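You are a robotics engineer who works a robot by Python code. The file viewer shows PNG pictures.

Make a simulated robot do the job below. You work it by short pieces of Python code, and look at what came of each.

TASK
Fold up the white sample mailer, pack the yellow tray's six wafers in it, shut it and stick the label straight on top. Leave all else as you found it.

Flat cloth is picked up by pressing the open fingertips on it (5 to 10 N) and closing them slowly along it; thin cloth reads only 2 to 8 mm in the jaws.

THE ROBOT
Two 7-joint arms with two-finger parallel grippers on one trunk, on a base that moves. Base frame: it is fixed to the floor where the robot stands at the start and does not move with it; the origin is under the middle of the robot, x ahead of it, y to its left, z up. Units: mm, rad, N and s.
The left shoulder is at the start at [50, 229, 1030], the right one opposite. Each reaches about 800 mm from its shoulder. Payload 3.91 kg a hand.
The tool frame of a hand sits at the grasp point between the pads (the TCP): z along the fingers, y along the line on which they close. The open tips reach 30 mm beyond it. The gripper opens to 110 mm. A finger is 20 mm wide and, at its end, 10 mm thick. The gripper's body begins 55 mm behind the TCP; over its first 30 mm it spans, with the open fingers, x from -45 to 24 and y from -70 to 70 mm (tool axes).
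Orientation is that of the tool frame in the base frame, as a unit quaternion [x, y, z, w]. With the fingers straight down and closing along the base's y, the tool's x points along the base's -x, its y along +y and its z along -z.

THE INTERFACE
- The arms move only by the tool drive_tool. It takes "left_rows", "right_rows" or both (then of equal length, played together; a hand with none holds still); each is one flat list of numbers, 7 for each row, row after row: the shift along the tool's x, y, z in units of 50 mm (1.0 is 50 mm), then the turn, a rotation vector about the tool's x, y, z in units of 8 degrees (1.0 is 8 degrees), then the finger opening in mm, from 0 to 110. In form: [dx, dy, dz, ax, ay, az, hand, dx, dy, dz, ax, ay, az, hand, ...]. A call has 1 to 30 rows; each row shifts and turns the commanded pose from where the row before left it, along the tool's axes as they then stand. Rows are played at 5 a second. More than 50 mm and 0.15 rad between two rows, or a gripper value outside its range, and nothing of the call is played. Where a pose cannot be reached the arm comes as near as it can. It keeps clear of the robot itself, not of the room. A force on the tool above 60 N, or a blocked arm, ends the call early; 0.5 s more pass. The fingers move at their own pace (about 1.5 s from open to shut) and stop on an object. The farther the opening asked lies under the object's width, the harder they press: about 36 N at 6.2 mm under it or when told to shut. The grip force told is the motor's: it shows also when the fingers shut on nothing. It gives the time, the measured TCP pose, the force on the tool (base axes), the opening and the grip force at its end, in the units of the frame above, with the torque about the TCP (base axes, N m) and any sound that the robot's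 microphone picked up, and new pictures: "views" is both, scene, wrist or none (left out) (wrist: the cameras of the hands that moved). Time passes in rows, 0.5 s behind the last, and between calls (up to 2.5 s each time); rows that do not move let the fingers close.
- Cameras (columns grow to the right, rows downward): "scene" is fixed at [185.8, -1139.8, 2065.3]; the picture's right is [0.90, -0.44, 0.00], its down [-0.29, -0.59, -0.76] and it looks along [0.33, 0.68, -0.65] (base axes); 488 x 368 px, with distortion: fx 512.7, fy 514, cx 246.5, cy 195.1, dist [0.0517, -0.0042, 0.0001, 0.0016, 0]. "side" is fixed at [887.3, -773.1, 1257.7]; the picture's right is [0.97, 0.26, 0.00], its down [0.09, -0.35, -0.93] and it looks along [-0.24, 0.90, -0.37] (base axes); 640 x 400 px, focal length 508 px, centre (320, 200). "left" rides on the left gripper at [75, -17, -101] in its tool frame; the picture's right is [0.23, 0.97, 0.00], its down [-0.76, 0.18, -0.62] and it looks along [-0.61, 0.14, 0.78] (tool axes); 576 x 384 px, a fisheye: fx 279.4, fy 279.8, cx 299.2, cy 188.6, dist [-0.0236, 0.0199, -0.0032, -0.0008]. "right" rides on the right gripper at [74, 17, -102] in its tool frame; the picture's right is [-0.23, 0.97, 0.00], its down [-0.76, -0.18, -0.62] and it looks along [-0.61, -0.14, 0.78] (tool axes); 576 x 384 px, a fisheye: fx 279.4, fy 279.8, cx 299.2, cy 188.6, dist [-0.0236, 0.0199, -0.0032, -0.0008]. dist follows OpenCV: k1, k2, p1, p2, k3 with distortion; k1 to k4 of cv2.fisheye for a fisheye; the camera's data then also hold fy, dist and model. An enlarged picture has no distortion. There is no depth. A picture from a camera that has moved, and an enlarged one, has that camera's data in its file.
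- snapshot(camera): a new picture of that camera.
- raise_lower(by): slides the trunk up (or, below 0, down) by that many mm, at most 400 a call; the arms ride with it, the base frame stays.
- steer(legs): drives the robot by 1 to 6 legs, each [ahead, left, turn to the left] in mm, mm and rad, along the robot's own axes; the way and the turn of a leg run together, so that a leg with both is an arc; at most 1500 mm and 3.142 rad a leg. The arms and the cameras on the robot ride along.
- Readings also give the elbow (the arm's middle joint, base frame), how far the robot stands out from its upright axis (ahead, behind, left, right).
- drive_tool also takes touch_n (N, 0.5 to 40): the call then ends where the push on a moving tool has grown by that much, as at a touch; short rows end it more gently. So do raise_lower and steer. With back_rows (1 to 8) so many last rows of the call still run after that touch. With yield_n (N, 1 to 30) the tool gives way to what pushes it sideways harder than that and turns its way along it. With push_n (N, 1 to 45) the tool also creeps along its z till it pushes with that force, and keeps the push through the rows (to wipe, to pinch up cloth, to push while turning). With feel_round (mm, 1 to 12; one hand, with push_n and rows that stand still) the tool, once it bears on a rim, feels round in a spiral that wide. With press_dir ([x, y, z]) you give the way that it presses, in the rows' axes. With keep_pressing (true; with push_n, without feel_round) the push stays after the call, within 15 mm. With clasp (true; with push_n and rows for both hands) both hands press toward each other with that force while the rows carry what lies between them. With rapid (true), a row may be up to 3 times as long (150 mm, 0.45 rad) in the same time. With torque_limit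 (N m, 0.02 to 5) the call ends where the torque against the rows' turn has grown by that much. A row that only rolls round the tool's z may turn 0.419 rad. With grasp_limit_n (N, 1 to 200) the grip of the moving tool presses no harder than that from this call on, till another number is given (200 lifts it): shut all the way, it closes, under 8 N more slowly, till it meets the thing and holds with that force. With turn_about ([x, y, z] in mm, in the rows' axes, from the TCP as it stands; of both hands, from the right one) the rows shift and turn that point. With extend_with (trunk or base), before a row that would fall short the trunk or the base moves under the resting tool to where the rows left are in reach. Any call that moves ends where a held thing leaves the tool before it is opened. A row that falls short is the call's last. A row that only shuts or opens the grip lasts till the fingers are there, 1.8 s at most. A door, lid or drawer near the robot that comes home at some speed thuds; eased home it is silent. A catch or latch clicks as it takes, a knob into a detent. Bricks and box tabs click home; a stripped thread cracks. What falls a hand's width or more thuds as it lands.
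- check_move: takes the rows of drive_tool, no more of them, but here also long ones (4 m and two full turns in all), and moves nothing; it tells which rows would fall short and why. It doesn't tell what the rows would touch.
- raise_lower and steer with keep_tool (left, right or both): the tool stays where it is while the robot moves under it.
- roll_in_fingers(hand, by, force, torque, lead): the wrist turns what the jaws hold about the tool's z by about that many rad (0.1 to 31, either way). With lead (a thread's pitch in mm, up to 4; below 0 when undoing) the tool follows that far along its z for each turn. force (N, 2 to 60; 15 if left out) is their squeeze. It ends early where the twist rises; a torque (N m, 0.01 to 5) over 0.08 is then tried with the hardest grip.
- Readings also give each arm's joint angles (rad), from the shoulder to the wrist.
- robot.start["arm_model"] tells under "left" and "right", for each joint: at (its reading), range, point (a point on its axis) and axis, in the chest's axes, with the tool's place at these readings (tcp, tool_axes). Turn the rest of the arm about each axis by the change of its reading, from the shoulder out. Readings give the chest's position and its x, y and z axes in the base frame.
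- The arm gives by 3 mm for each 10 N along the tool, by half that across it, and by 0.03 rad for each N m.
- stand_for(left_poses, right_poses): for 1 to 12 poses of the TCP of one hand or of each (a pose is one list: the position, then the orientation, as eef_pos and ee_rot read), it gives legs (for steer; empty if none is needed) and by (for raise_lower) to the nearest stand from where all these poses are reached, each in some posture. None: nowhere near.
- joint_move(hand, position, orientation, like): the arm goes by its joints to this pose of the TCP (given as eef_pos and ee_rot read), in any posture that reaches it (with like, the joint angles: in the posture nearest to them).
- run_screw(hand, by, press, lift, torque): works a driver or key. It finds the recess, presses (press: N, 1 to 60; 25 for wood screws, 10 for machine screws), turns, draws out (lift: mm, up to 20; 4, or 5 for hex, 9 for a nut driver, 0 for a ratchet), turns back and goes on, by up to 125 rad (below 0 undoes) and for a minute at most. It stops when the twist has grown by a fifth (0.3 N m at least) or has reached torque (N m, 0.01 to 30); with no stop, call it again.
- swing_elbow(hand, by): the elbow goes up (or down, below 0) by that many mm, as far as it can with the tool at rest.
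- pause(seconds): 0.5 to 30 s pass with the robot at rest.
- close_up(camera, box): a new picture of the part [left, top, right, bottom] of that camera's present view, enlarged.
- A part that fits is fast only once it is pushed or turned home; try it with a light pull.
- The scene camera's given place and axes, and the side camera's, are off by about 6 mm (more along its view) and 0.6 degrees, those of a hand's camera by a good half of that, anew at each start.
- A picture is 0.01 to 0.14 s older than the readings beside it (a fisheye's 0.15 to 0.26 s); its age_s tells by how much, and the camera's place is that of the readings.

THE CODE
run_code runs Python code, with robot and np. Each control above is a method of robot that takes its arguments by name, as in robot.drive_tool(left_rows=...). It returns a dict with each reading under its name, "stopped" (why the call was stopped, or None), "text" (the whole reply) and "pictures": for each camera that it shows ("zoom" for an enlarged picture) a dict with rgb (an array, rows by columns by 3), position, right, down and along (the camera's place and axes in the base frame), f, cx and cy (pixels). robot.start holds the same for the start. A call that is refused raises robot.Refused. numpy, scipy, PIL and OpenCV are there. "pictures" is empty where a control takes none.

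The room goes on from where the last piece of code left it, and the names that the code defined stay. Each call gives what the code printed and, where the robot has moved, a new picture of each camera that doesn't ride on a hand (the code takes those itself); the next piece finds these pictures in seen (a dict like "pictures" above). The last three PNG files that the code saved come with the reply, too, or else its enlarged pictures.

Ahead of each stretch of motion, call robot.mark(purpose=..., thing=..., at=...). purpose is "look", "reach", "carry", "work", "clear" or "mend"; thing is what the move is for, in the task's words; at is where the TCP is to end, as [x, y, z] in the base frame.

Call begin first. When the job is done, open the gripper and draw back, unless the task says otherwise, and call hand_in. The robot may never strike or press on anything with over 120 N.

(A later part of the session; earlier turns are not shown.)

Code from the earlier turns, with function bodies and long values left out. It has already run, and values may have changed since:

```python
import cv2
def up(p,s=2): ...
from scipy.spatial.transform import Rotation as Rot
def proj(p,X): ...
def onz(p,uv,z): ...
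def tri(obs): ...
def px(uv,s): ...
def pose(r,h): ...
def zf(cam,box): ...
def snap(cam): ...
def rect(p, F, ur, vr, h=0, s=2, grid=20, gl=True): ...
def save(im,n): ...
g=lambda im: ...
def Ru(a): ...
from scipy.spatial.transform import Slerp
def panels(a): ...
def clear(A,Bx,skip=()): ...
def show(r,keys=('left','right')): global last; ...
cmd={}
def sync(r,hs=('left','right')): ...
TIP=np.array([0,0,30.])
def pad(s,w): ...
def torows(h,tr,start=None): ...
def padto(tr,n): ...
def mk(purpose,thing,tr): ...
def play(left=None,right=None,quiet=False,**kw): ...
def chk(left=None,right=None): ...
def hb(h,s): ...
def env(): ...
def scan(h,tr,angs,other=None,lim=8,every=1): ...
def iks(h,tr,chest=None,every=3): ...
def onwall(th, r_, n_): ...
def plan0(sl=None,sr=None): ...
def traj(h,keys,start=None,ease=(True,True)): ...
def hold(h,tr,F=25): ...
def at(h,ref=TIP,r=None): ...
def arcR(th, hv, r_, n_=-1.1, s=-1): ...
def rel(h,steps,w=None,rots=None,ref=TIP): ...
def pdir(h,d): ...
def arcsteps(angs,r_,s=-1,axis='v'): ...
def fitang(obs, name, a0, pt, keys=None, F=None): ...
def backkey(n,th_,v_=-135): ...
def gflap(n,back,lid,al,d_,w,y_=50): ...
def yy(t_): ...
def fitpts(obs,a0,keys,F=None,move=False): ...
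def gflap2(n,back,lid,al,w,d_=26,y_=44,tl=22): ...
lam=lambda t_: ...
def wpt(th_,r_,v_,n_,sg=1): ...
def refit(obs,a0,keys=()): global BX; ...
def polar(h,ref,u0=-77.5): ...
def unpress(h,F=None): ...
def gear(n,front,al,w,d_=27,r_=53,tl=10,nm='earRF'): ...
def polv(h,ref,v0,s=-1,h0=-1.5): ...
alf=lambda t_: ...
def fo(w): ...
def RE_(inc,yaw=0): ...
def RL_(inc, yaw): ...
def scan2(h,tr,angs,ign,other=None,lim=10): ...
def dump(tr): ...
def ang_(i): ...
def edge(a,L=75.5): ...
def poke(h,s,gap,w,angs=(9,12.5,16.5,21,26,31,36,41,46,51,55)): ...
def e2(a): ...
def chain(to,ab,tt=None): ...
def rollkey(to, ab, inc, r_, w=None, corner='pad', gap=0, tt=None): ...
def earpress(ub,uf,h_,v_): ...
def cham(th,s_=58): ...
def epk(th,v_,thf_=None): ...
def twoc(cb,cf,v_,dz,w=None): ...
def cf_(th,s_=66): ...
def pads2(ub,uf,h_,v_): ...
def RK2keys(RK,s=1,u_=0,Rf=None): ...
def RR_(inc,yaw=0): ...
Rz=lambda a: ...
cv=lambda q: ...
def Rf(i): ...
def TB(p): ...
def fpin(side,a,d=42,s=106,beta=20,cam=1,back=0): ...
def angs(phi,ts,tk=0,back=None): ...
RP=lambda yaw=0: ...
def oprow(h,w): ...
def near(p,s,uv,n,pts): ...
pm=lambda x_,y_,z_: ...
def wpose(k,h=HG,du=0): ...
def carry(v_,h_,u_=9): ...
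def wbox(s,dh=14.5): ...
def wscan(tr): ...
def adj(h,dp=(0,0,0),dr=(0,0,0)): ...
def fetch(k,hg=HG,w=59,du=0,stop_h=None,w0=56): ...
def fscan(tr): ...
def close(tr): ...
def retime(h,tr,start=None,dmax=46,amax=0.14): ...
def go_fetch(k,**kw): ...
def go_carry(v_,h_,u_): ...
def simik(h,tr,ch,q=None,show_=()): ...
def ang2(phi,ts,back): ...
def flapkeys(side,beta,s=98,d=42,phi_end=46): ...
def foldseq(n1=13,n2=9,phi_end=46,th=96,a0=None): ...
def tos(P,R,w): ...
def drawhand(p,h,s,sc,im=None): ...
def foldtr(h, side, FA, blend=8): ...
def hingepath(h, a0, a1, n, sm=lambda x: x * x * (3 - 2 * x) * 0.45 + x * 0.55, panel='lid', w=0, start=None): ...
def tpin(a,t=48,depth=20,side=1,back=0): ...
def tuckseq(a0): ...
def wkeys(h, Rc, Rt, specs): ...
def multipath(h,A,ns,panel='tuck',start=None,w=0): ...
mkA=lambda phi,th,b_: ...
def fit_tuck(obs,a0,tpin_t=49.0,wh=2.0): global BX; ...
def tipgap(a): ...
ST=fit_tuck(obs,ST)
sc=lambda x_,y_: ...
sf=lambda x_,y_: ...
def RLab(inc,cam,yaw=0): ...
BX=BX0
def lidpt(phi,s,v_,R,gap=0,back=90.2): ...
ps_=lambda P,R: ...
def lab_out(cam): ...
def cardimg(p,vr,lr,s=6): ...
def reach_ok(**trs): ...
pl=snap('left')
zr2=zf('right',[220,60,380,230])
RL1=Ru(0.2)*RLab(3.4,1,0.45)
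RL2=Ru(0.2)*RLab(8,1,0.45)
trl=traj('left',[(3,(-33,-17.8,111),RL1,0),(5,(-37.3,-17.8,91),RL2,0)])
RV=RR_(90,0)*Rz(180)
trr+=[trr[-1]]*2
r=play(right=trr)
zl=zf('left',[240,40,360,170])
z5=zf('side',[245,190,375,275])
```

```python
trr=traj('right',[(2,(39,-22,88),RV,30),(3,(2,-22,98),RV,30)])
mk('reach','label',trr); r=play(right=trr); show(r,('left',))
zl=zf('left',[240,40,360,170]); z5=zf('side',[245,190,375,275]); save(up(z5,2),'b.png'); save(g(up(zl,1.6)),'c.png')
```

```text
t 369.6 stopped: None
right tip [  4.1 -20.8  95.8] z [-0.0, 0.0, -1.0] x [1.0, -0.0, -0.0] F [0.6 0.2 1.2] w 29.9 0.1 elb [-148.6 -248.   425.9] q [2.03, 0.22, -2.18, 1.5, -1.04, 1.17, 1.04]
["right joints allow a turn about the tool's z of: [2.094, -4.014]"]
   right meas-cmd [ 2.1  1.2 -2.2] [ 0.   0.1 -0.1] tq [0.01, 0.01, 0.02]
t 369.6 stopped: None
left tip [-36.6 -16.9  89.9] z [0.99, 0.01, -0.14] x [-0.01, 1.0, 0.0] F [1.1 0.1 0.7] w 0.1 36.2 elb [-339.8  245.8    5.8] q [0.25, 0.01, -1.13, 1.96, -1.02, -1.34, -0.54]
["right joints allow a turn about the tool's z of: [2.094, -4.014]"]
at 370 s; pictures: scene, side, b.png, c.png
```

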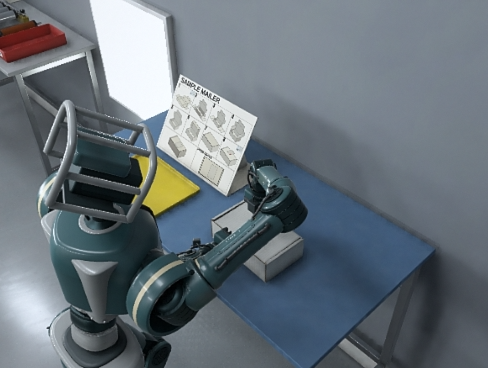

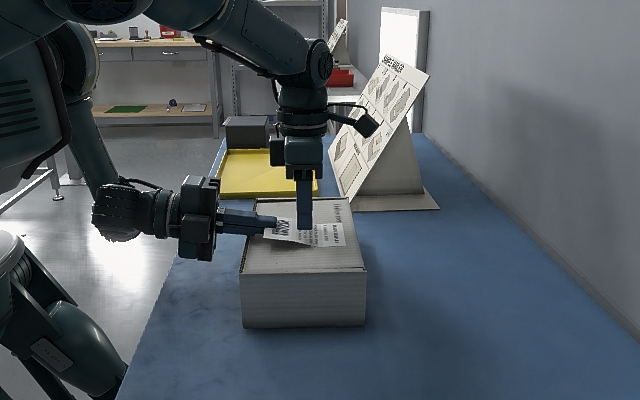

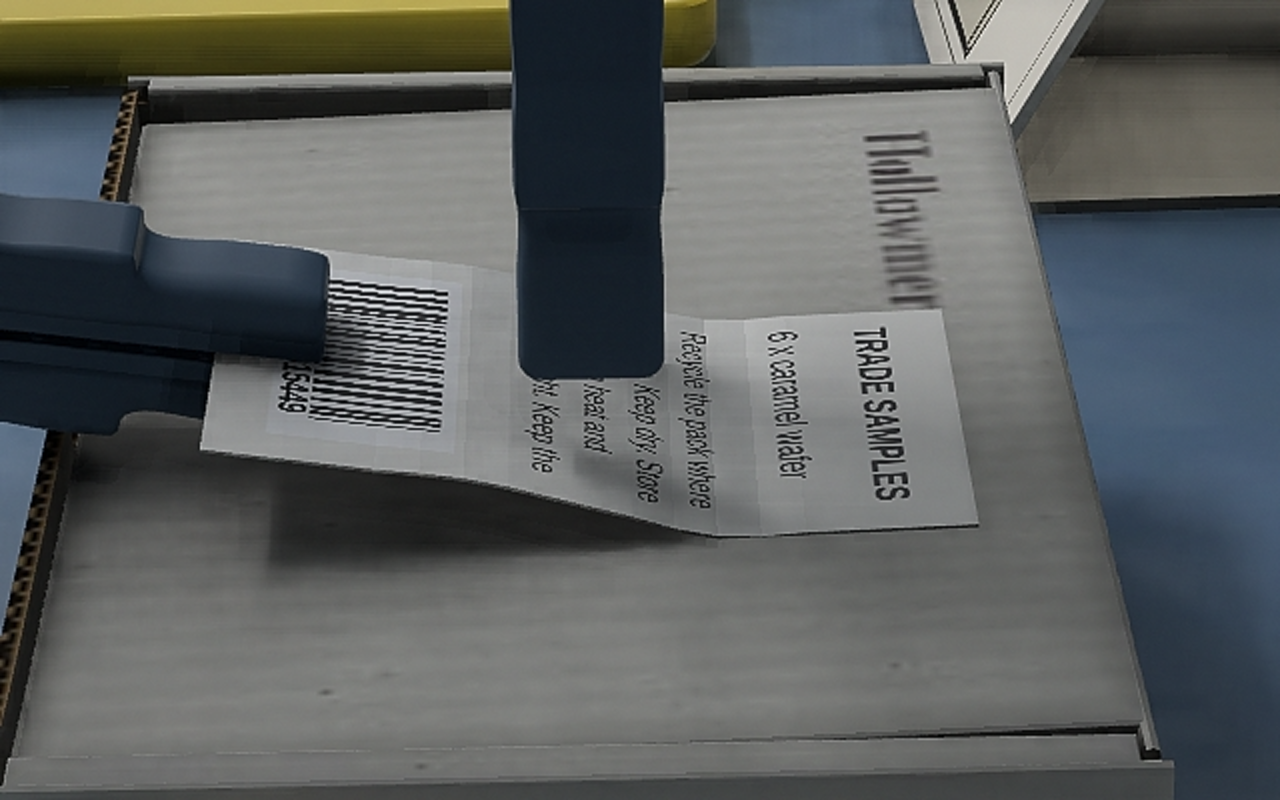

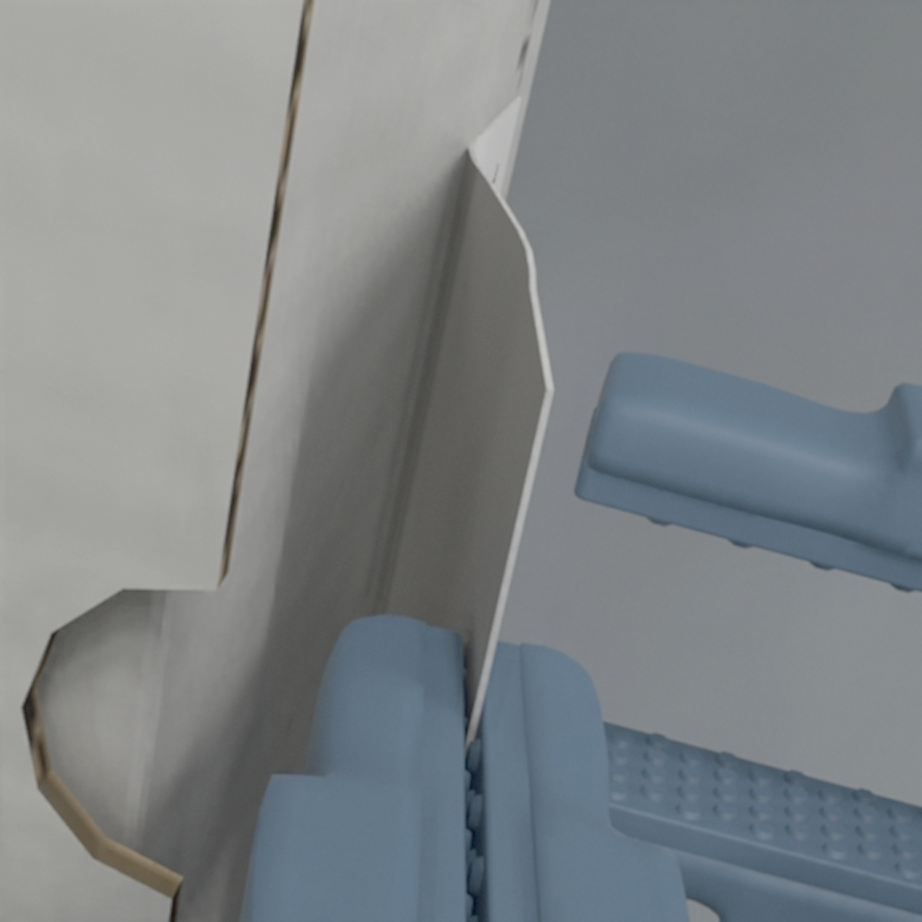

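```python
Rc=BX.R.inv()*cmd['left'][1]; pc=BX.l(cmd['left'][0]+cmd['left'][1].apply(TIP)); zc=Rc.apply([0,0,1])
s0=[tos(pc+[0,0,2.5],Rc,7),tos(pc+[0,0,4],Rc,10)]
trl=s0+retime('left',traj('left',[(3,pc+[0,0,4]-29*zc,Rc,12),(4,(-72,70,135),RLab(6,1,-22),24),(5,(-70,190,155),RLab(6,1,-48),40)],start=s0[-1]),start=s0[-1])
scan('left',trl,dict(ST,lid=91.7),lim=12)
if reach_ok(left=trl):
    mk('clear','label',trl); r=play(left=trl)
z5=zf('side',[245,190,375,275]); save(up(z5,2),'b.png')
```

```text
0 [(3.1, 'F-', 'front'), (5.2, 'f-', 'lid'), (5.4, 'F-', 'lid'), (7.3, 'F-', 'tuck'), (10.2, 'f-', 'front')]
1 [(3.1, 'F-', 'front'), (5.2, 'f-', 'lid'), (5.4, 'F-', 'lid'), (7.3, 'F-', 'tuck'), (10.2, 'f-', 'front')]
2 [(2.3, 'F-', 'front'), (5.9, 'f-', 'lid'), (6.2, 'F-', 'lid'), (7.3, 'f-', 'front'), (7.7, 'F-', 'tuck')]
3 [(6.6, 'f-', 'front'), (7.3, 'f-', 'lid'), (9.2, 'F-', 'front'), (10.8, 'f-', 'tuck')]
4 [(7.1, 'f-', 'front'), (9.2, 'f-', 'lid'), (11.3, 'f-', 'tuck')]
5 [(10.9, 'f-', 'front')]
every row is in reach
t 372.9 stopped: None
left tip [-70.  190.3 154.1] z [0.66, -0.74, -0.11] x [0.74, 0.67, -0.01] F [-0.2 -0.3  0. ] w 40.0 0.1 elb [-418.6  562.3  221.7] q [-0.16, 1.33, -0.24, 2.34, -0.56, 0.04, 0.11]
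["left joints allow a turn about the tool's z of: [3.84, -4.712]"]
   left meas-cmd [ 0.   0.3 -0.7] [-0.1  0.7  0. ] tq [0.02, 0.02, -0.01]
at 373 s; pictures: scene, side, b.png
```

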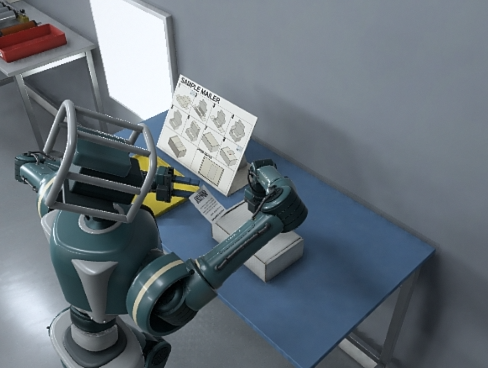

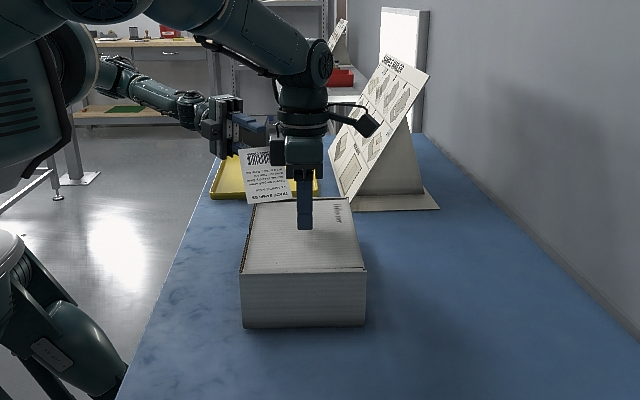

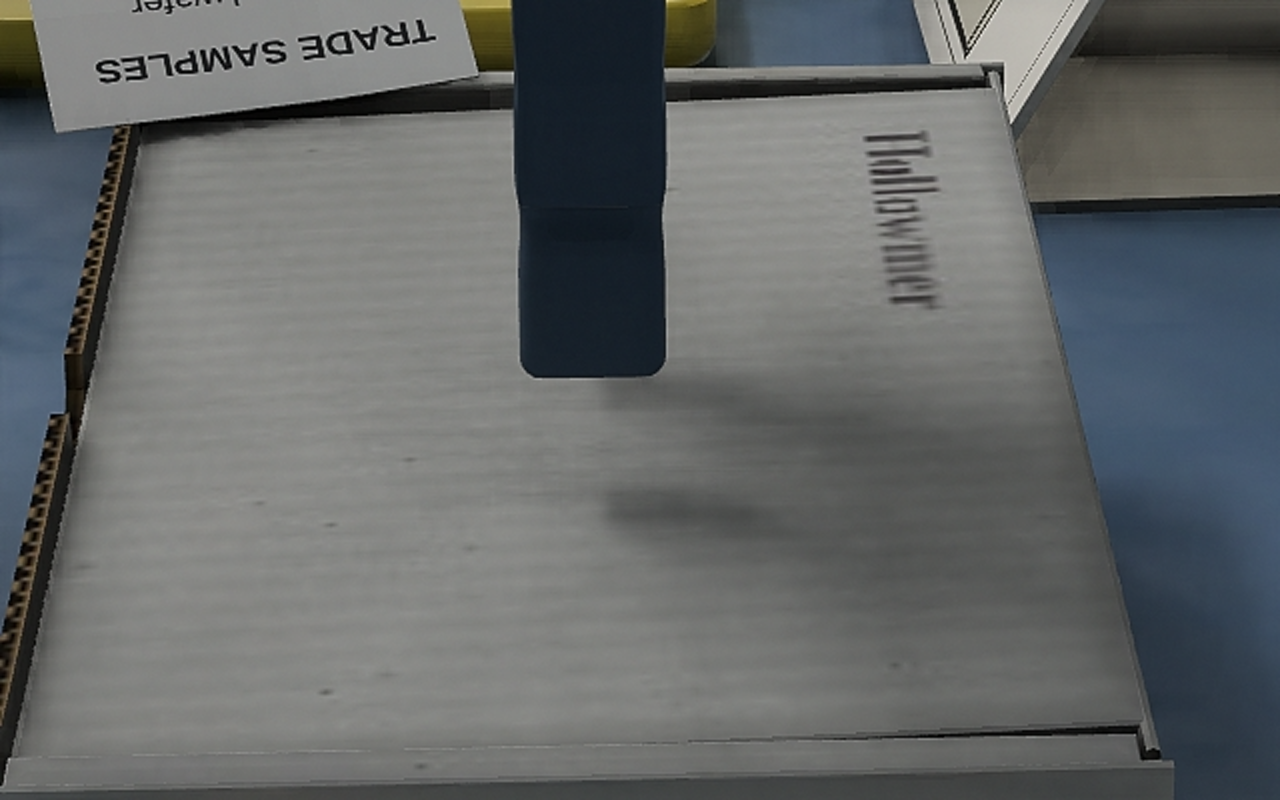

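```python
pl=snap('left'); z5=zf('side',[205,105,325,215]); z2=zf('scene',[160,160,250,240]); pr=snap('right')
save(np.hstack([g(up(pl,1.5)),up(pr,1.5)]),'a.png'); save(up(z5,2),'b.png'); save(up(z2,2),'c.png')
```

```text
at 373 s; pictures: a.png, b.png, c.png
```

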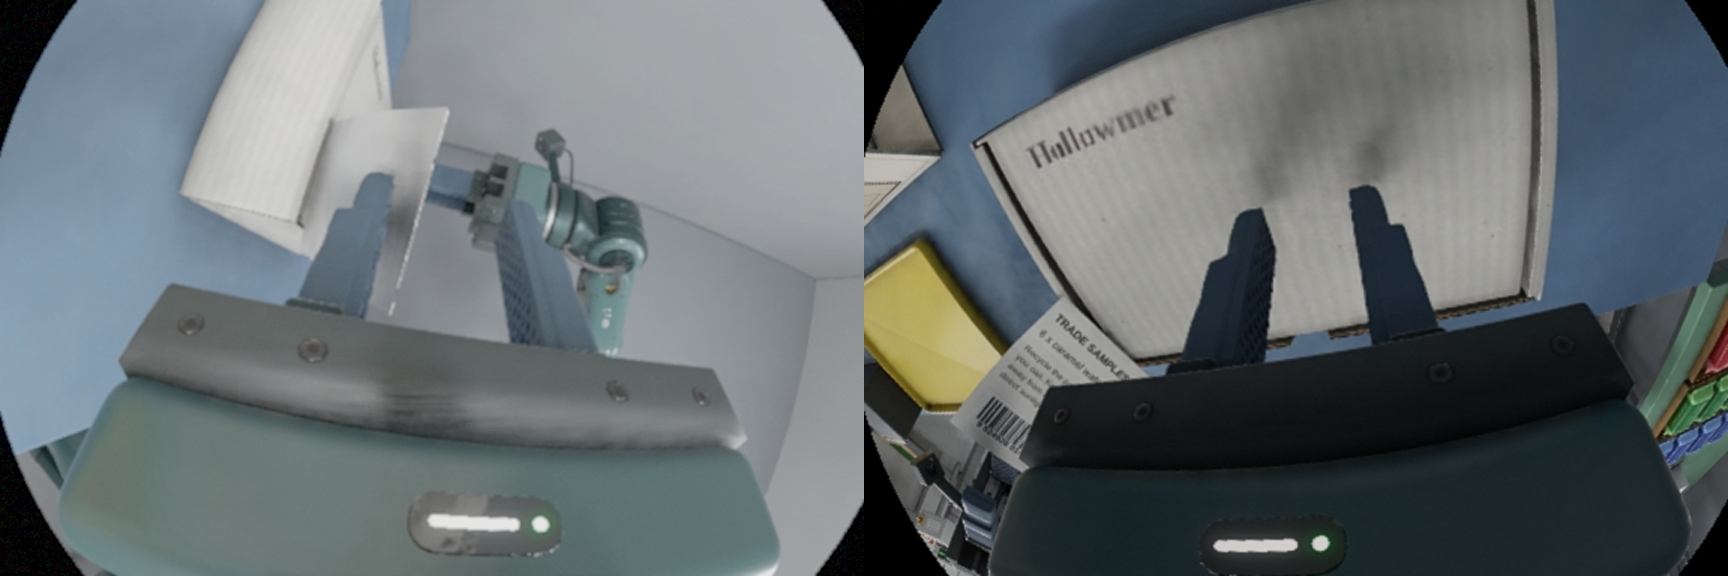

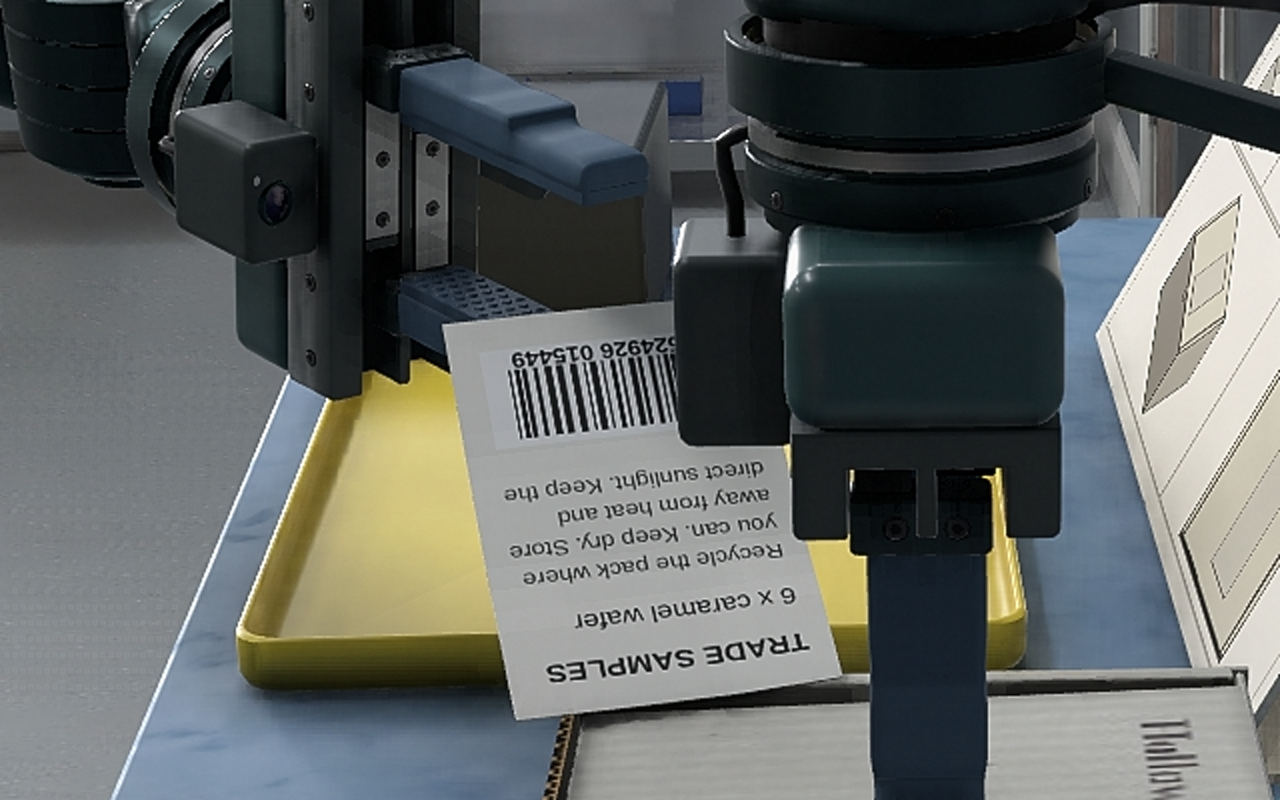

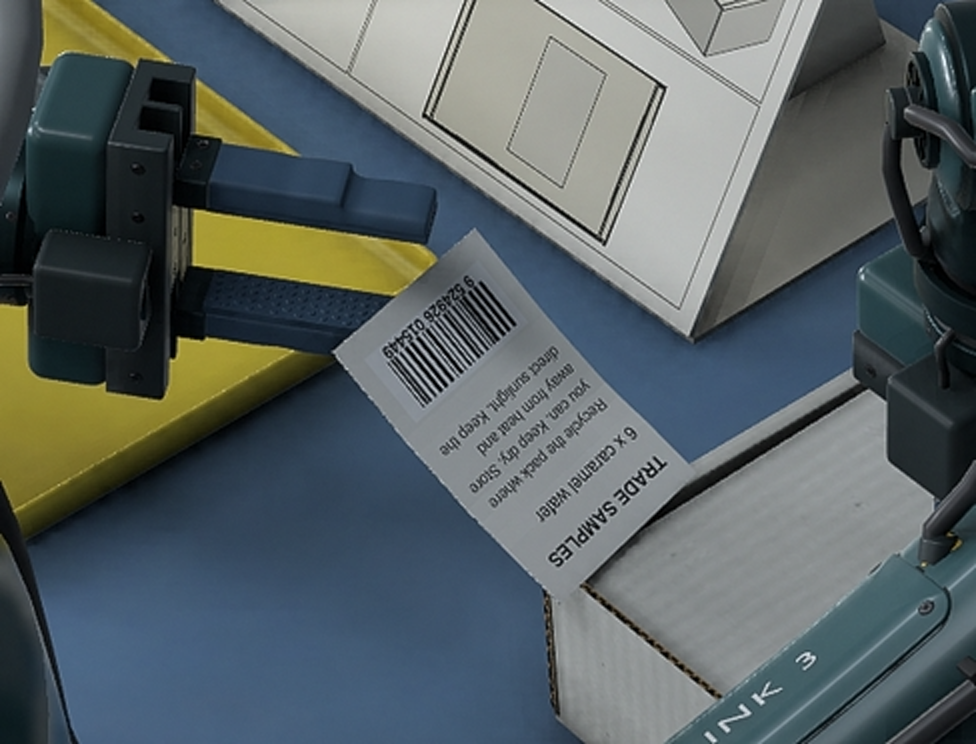

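```python
p,R=pose(last,'left'); Lp={}
for nm,o in (('NR',[(z5,px((443,325),2)),(z2,px((335,352),2)),(pl,px((393,312),1.5))]),('NL',[(z2,px((475,229),2)),(pl,px((447,108),1.5))]),('FR',[(z5,px((515,720),2)),(z2,px((556,600),2))]),('FL',[(z5,px((840,678),2)),(z2,px((693,470),2)),(pl,px((333,122),1.5))])):
    X,e=tri(o); Lp[nm]=X; print(nm,BX.l(X),'tool',R.inv().apply(X-p),e)
d=(Lp['FR']+Lp['FL']-Lp['NR']-Lp['NL'])/2; print(np.linalg.norm(d),BX.R.inv().apply(d),R.inv().apply(d),np.linalg.norm(Lp['NL']-Lp['NR']))
zl=zf('left',[190,55,330,225]); save(g(up(zl,2)),'a.png')
z6=zf('side',[235,130,275,170]); save(up(z6,2),'b.png')
```

```text
NR [-110.8  189.2  145.8] tool [-31.1 -11.5   4.6] [0.7, 1.0, 1.6]
NL [-38.  207.6 146.4] tool [35.4 -6.3 39.4] [0.2, 0.2]
FR [-89.9 104.5  77. ] tool [-71.4 -71.7  88.8] [0.3, 0.3]
FL [-16.1 120.8  79.6] tool [ -5.8 -64.3 125.5] [0.5, 0.2, 0.3]
111.33860510172437 [ 21.5 -85.7 -67.8] [-40.7 -59.1  85.1] 75.14649046549134
at 373 s; pictures: a.png, b.png
```

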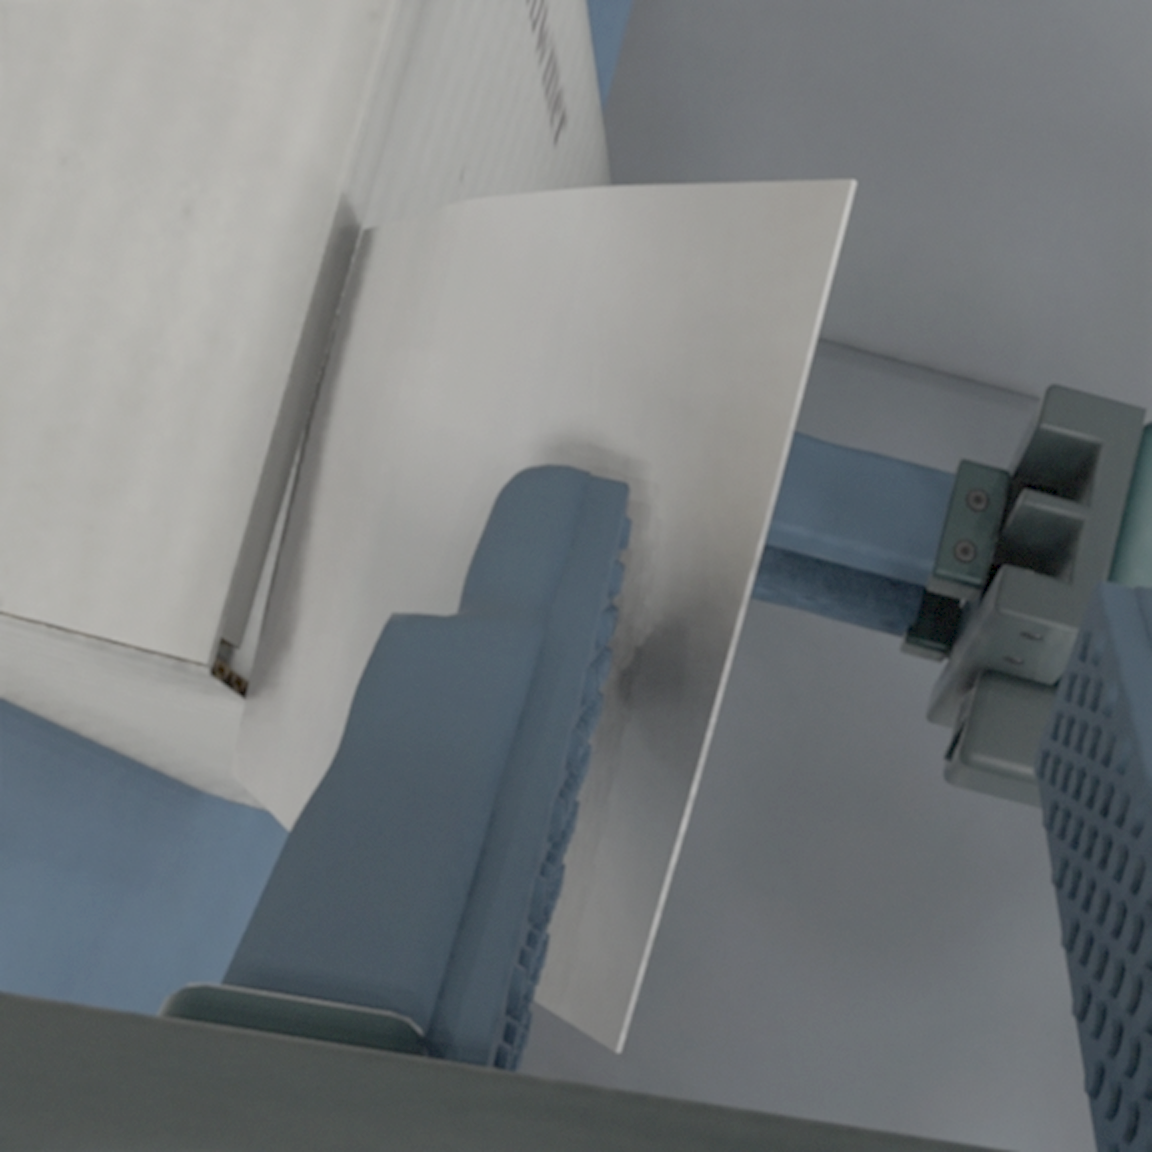

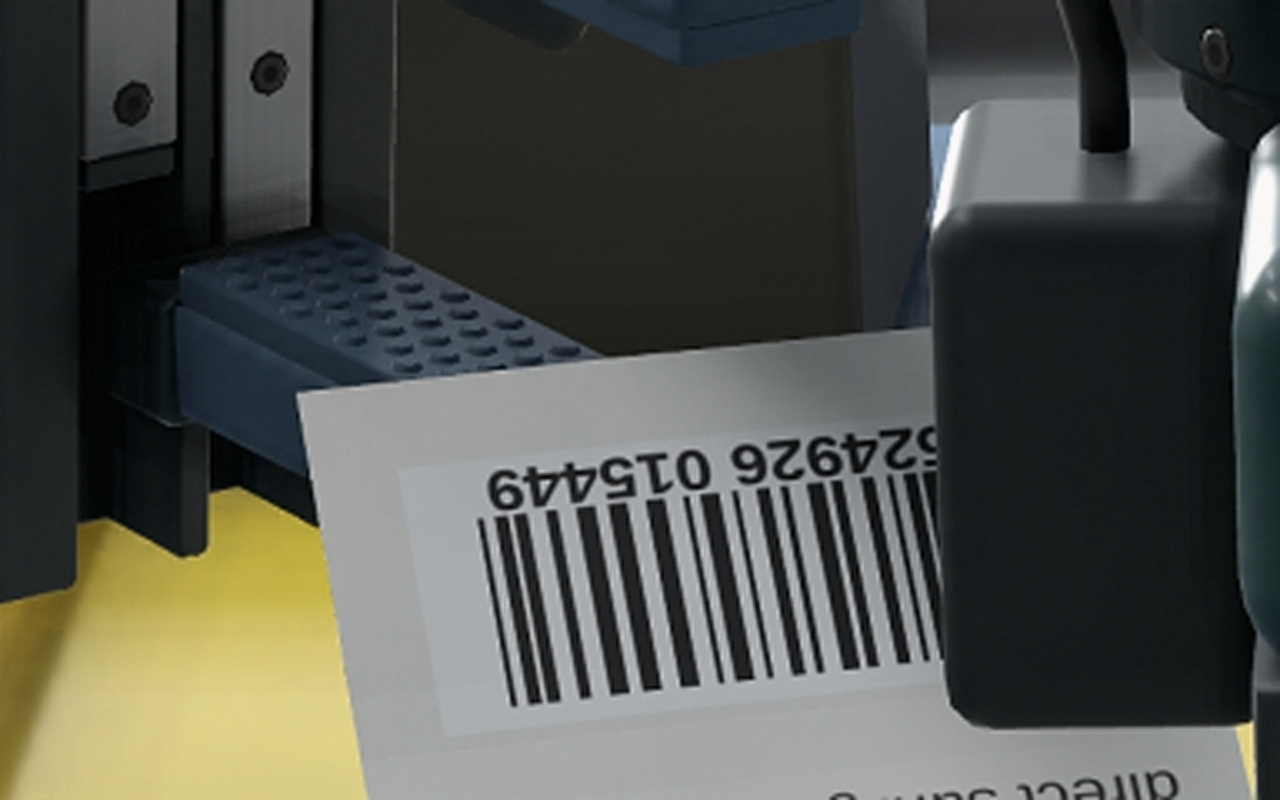

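```python
sync(last,['left']); cmd['left']=(cmd['left'][0],cmd['left'][1],40.)
CR=np.array([-9.,-20,29]); Rc=BX.R.inv()*cmd['left'][1]; pc=BX.l(cmd['left'][0]+cmd['left'][1].apply(CR)); Rt=RLab(33,1,-75)
sl=Slerp([0,1],Rot.concatenate([Rc,Rt])); ks=[0.05,0.14,0.26,0.39,0.52,0.65,0.77,0.88,0.96,1]
trl=[(BX.w(pc-sl(k).apply(CR)),BX.R*sl(k),40) for k in ks]
scan('left',trl,dict(ST,lid=91.7),lim=25); torows('left',trl)
E,Q,Wr,El=simik('left',trl,np.array(last['chest position']),show_=range(10))
ok=reach_ok(left=trl)
```

```text
0 [-0.1, 1.36, -0.29, 2.33, -0.56, 0.07, 0.13] 0.0 elbow [-412.2  563.9  229.8] wrist [-195.4  360.6  184.1]
  1 [0.06, 1.41, -0.43, 2.32, -0.59, 0.1, 0.2] 0.0 elbow [-402.7  566.7  245.9] wrist [-187.2  363.9  193. ]
  2 [0.28, 1.44, -0.6, 2.29, -0.78, 0.18, 0.42] 0.0 elbow [-393.9  567.6  255.8] wrist [-175.7  367.1  204.7]
  3 [0.41, 1.42, -0.67, 2.26, -0.94, 0.3, 0.6] 0.0 elbow [-386.6  566.5  254.6] wrist [-162.9  369.2  217.3]
  4 [0.5, 1.39, -0.7, 2.23, -1.03, 0.44, 0.7] 0.0 elbow [-378.   564.4  249.1] wrist [-149.6  369.8  229.6]
  5 [0.58, 1.35, -0.71, 2.19, -1.08, 0.57, 0.76] 0.0 elbow [-367.2  561.1  242.1] wrist [-136.   368.9  241.5]
  6 [0.65, 1.3, -0.72, 2.16, -1.12, 0.7, 0.79] 0.0 elbow [-355.4  557.2  235.4] wrist [-123.3  366.8  252.1]
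  7 [0.71, 1.26, -0.74, 2.12, -1.14, 0.81, 0.81] 0.0 elbow [-343.3  552.7  229.9] wrist [-111.5  363.8  261.4]
  8 [0.75, 1.23, -0.75, 2.1, -1.15, 0.89, 0.82] 0.0 elbow [-333.9  548.9  226.4] wrist [-102.9  361.   267.9]
  9 [0.77, 1.21, -0.75, 2.08, -1.16, 0.93, 0.83] 0.0 elbow [-329.   546.9  224.8] wrist [-98.6 359.3 271.1]
every row is in reach
at 373 s; pictures: scene, side
```

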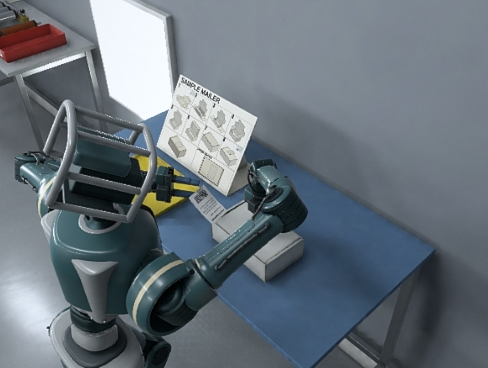

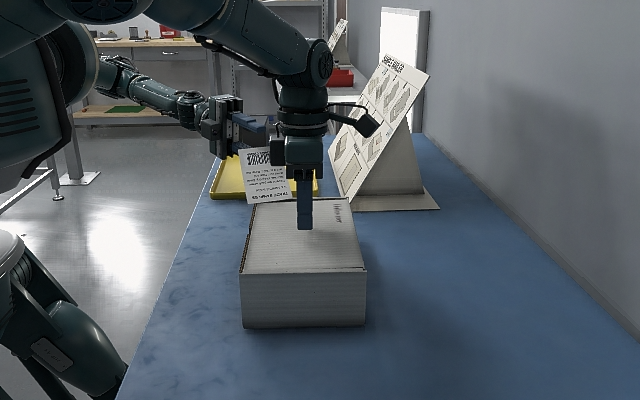

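```python
trl=[(BX.w(pc+np.array([1.5,-6,-1])*min(1,k*2)-sl(k).apply(CR)),BX.R*sl(k),40) for k in ks]
mk('mend','label',trl); r=play(left=trl)
pl=snap('left'); z5=zf('side',[205,105,325,215]); z2=zf('scene',[160,150,250,240]); zl=zf('left',[170,30,350,230])
save(g(up(zl,1.6)),'a.png'); save(up(z5,2),'b.png'); save(up(z2,2),'c.png')
```

```text
t 375.3 stopped: None
left tip [-64.9 170.7 150.6] z [0.22, -0.81, -0.54] x [0.96, 0.26, 0.0] F [-0.3  0.1  0.1] w 40.0 0.2 elb [-322.9  548.2  234.2] q [0.87, 1.22, -0.87, 2.09, -1.15, 0.88, 0.83]
["left joints allow a turn about the tool's z of: [3.84, -2.269]"]
   left meas-cmd [ 0.7 -0.9  0.9] [ 0.  -0.2  0.3] tq [0.01, -0.01, -0.01]
at 375 s; pictures: scene, side, a.png, b.png, c.png
```

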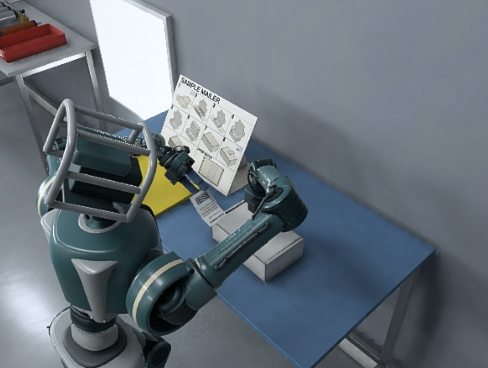

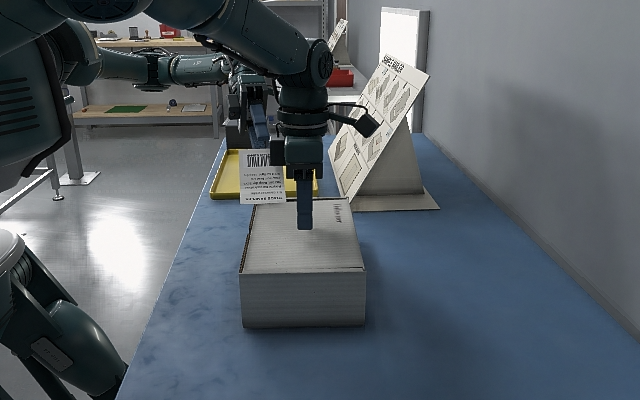

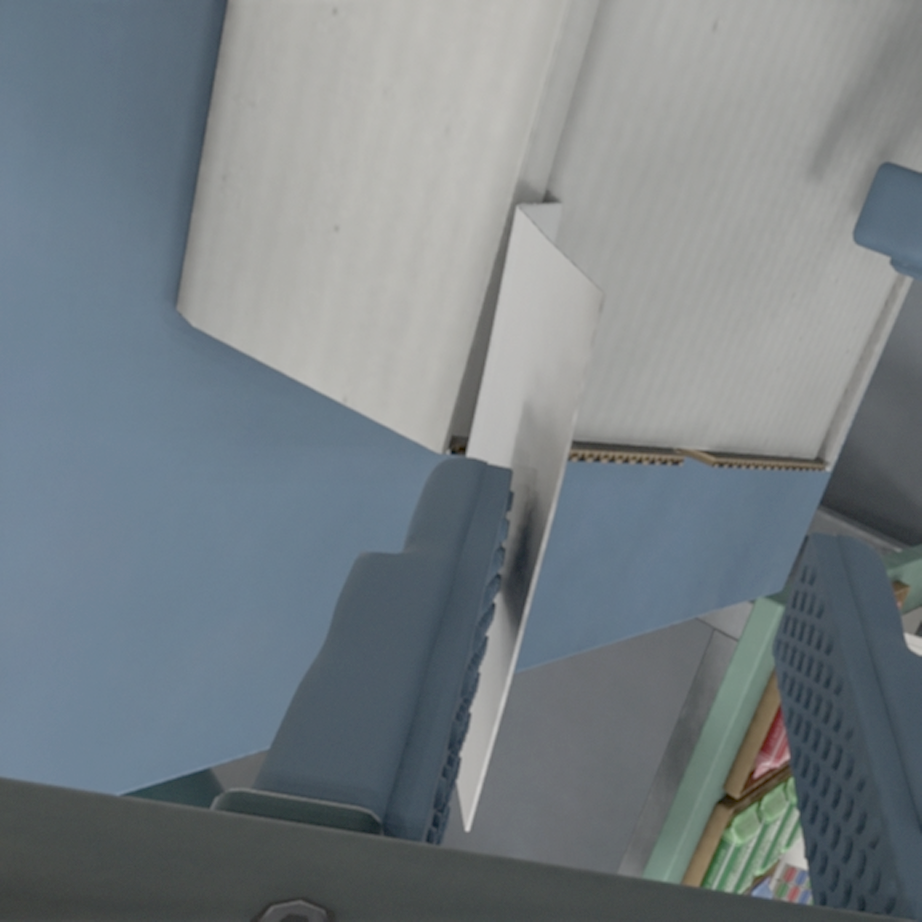

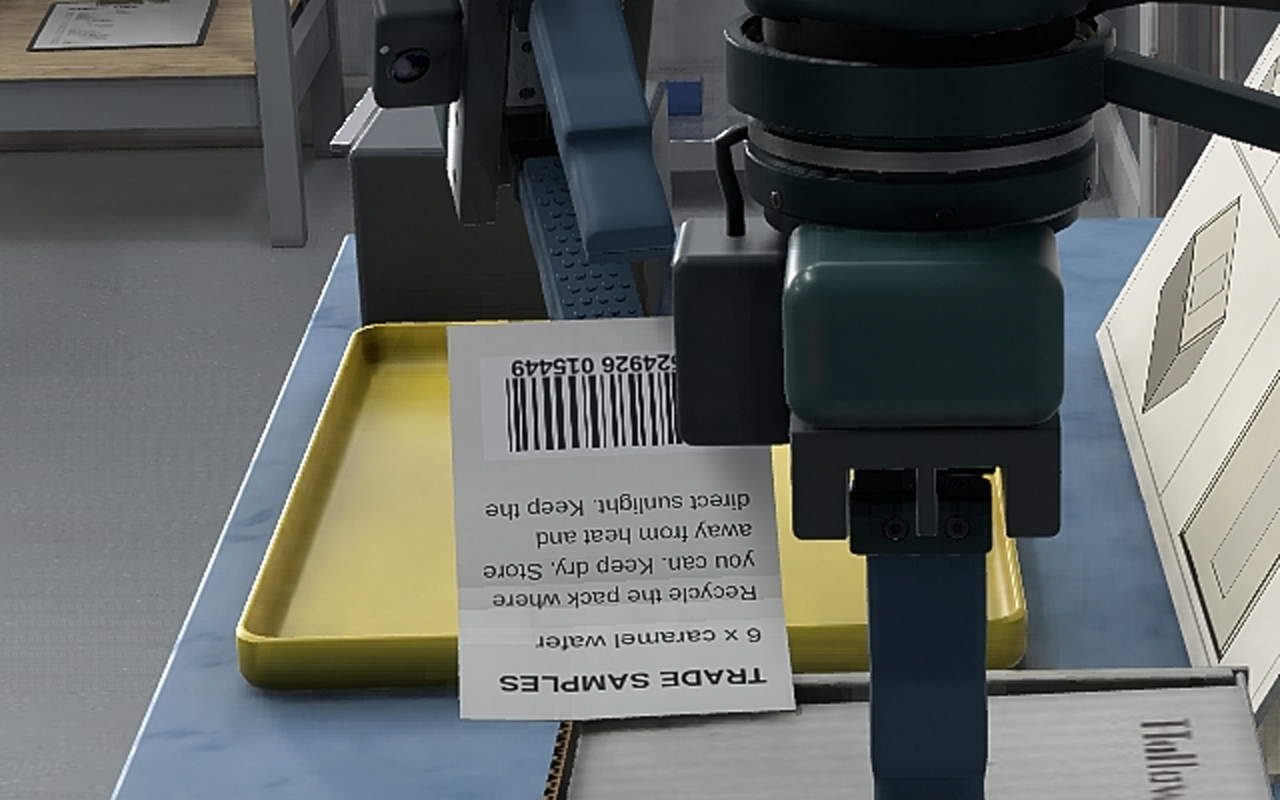

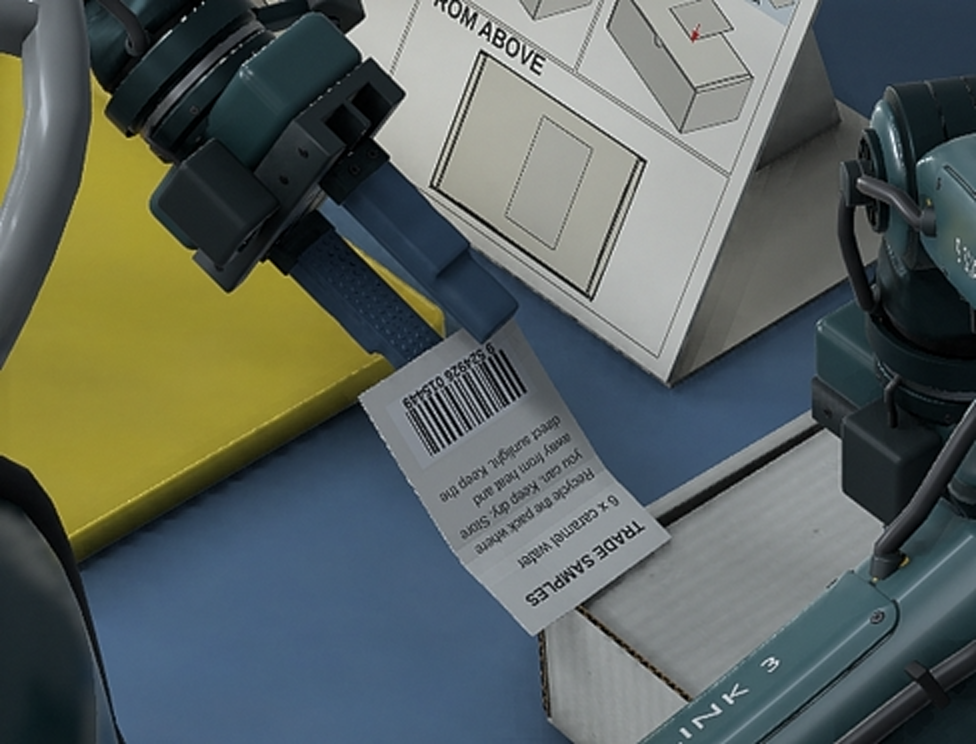

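```python
import inspect
S=snap('side'); Lc=snap('left'); Rc=snap('right'); Sc=snap('scene')
print(cmd['left'][2],at('left'),at('right'))
tipw=BX.w(at('left'))
print(proj(S,tipw[None]),proj(Lc,tipw[None]),proj(Rc,tipw[None]),proj(Sc,tipw[None]))
save(np.hstack([up(Lc,1.5),up(Rc,1.5)]),'a.png'); save(up(S,2),'b.png'); save(up(Sc,2),'c.png')
```

```text
40 [-64.9 170.7 150.6] [  4.3 -20.8  96. ]
[[263.7 149.5]] [[297.1 140.7]] [[ 95.6 303.7]] [[204.1 192.9]]
at 375 s; pictures: a.png, b.png, c.png
```

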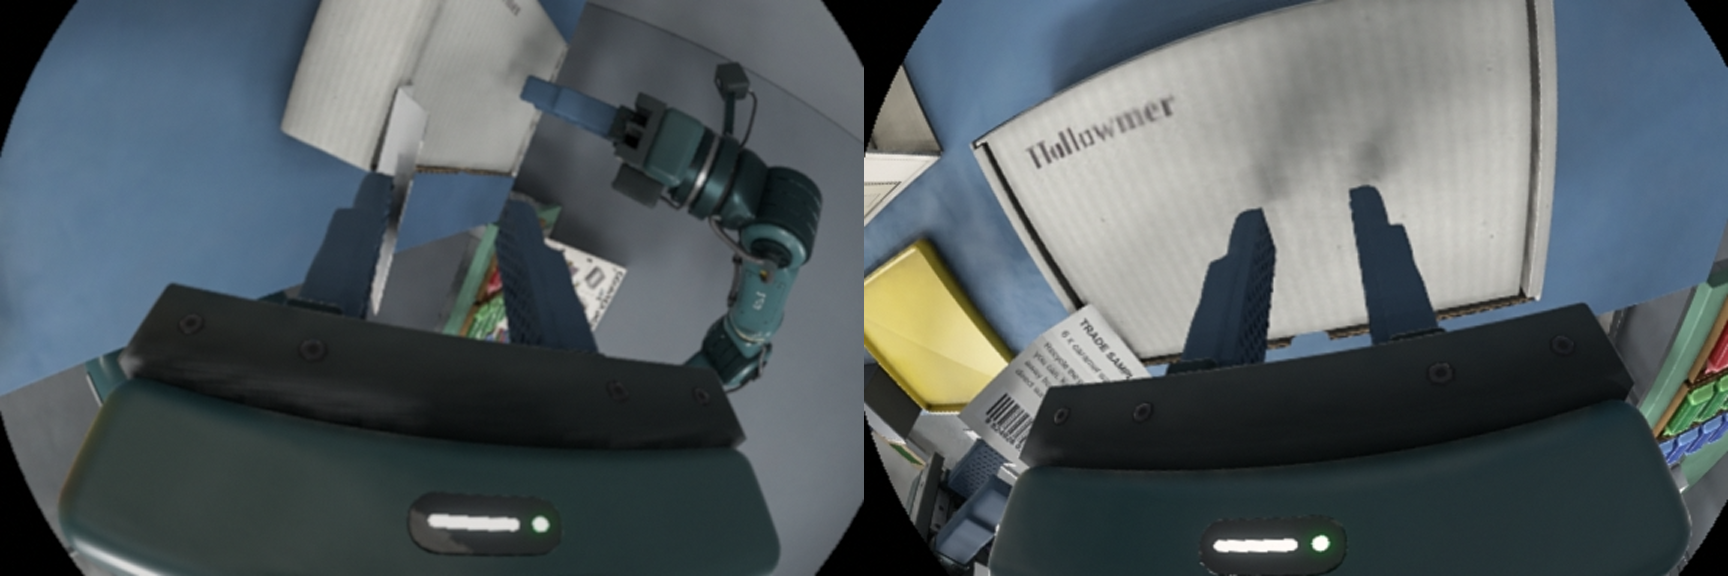

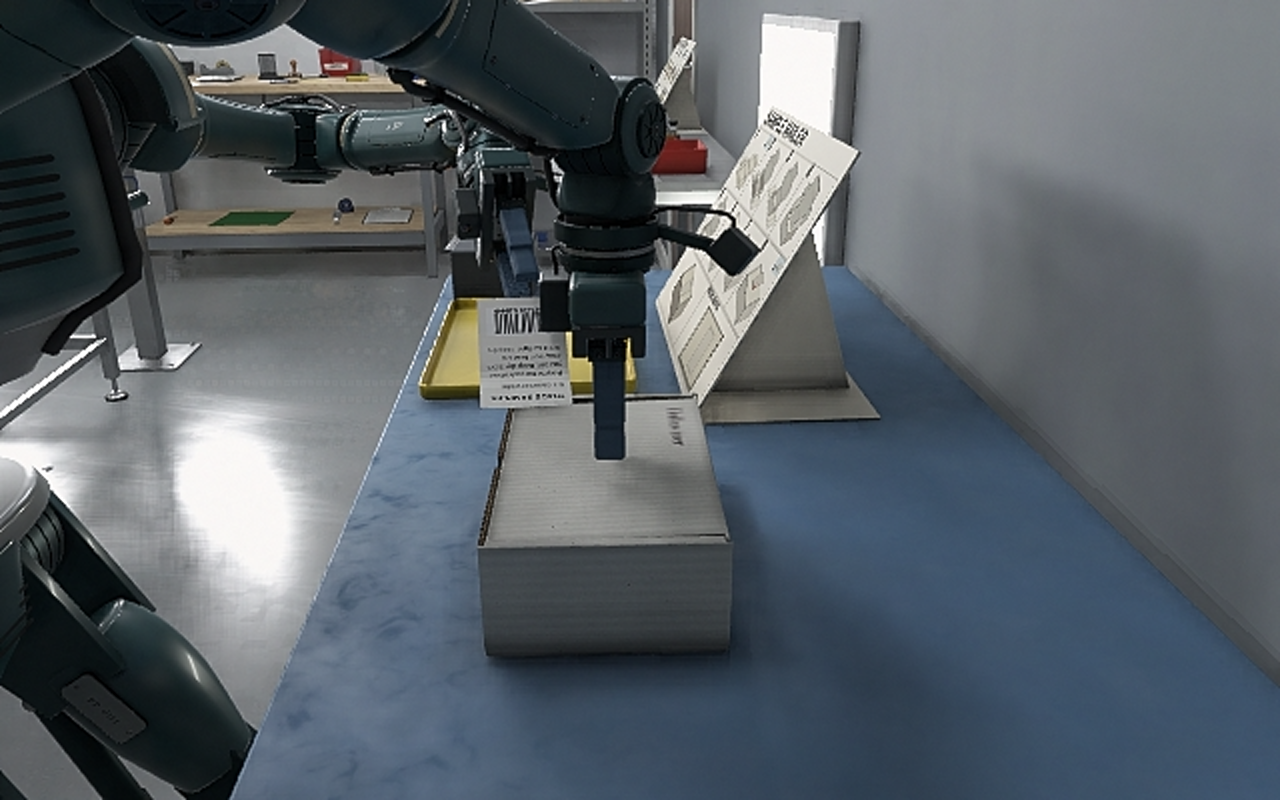

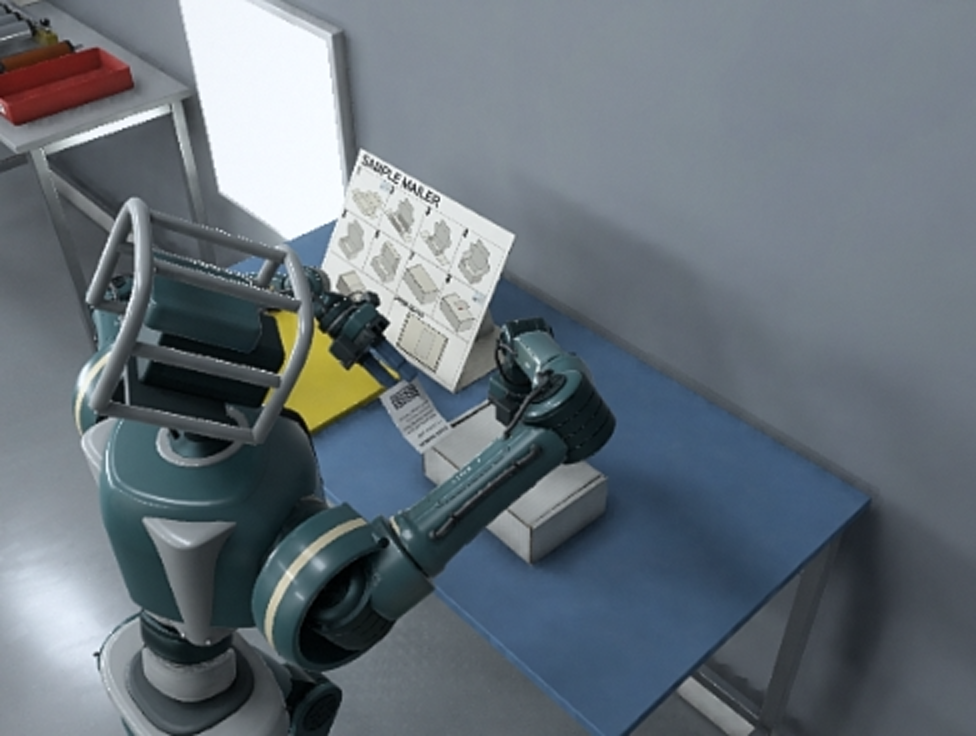

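```python
zs=zf('side',[215,125,315,215]); zl=zf('left',[215,40,335,230]); zr=zf('right',[45,190,205,340]); zc=zf('scene',[175,170,245,235])
for z in (zs,zl,zr,zc): print(z['rgb'].shape)
save(zs['rgb'],'a.png'); save(np.hstack([cv2.resize(zl['rgb'],(int(zl['rgb'].shape[1]*zr['rgb'].shape[0]/zl['rgb'].shape[0]),zr['rgb'].shape[0])),zr['rgb']]),'b.png'); save(zc['rgb'],'c.png')
```

```text
(400, 640, 3)
(576, 576, 3)
(576, 576, 3)
(372, 488, 3)
at 375 s; pictures: a.png, b.png, c.png
```

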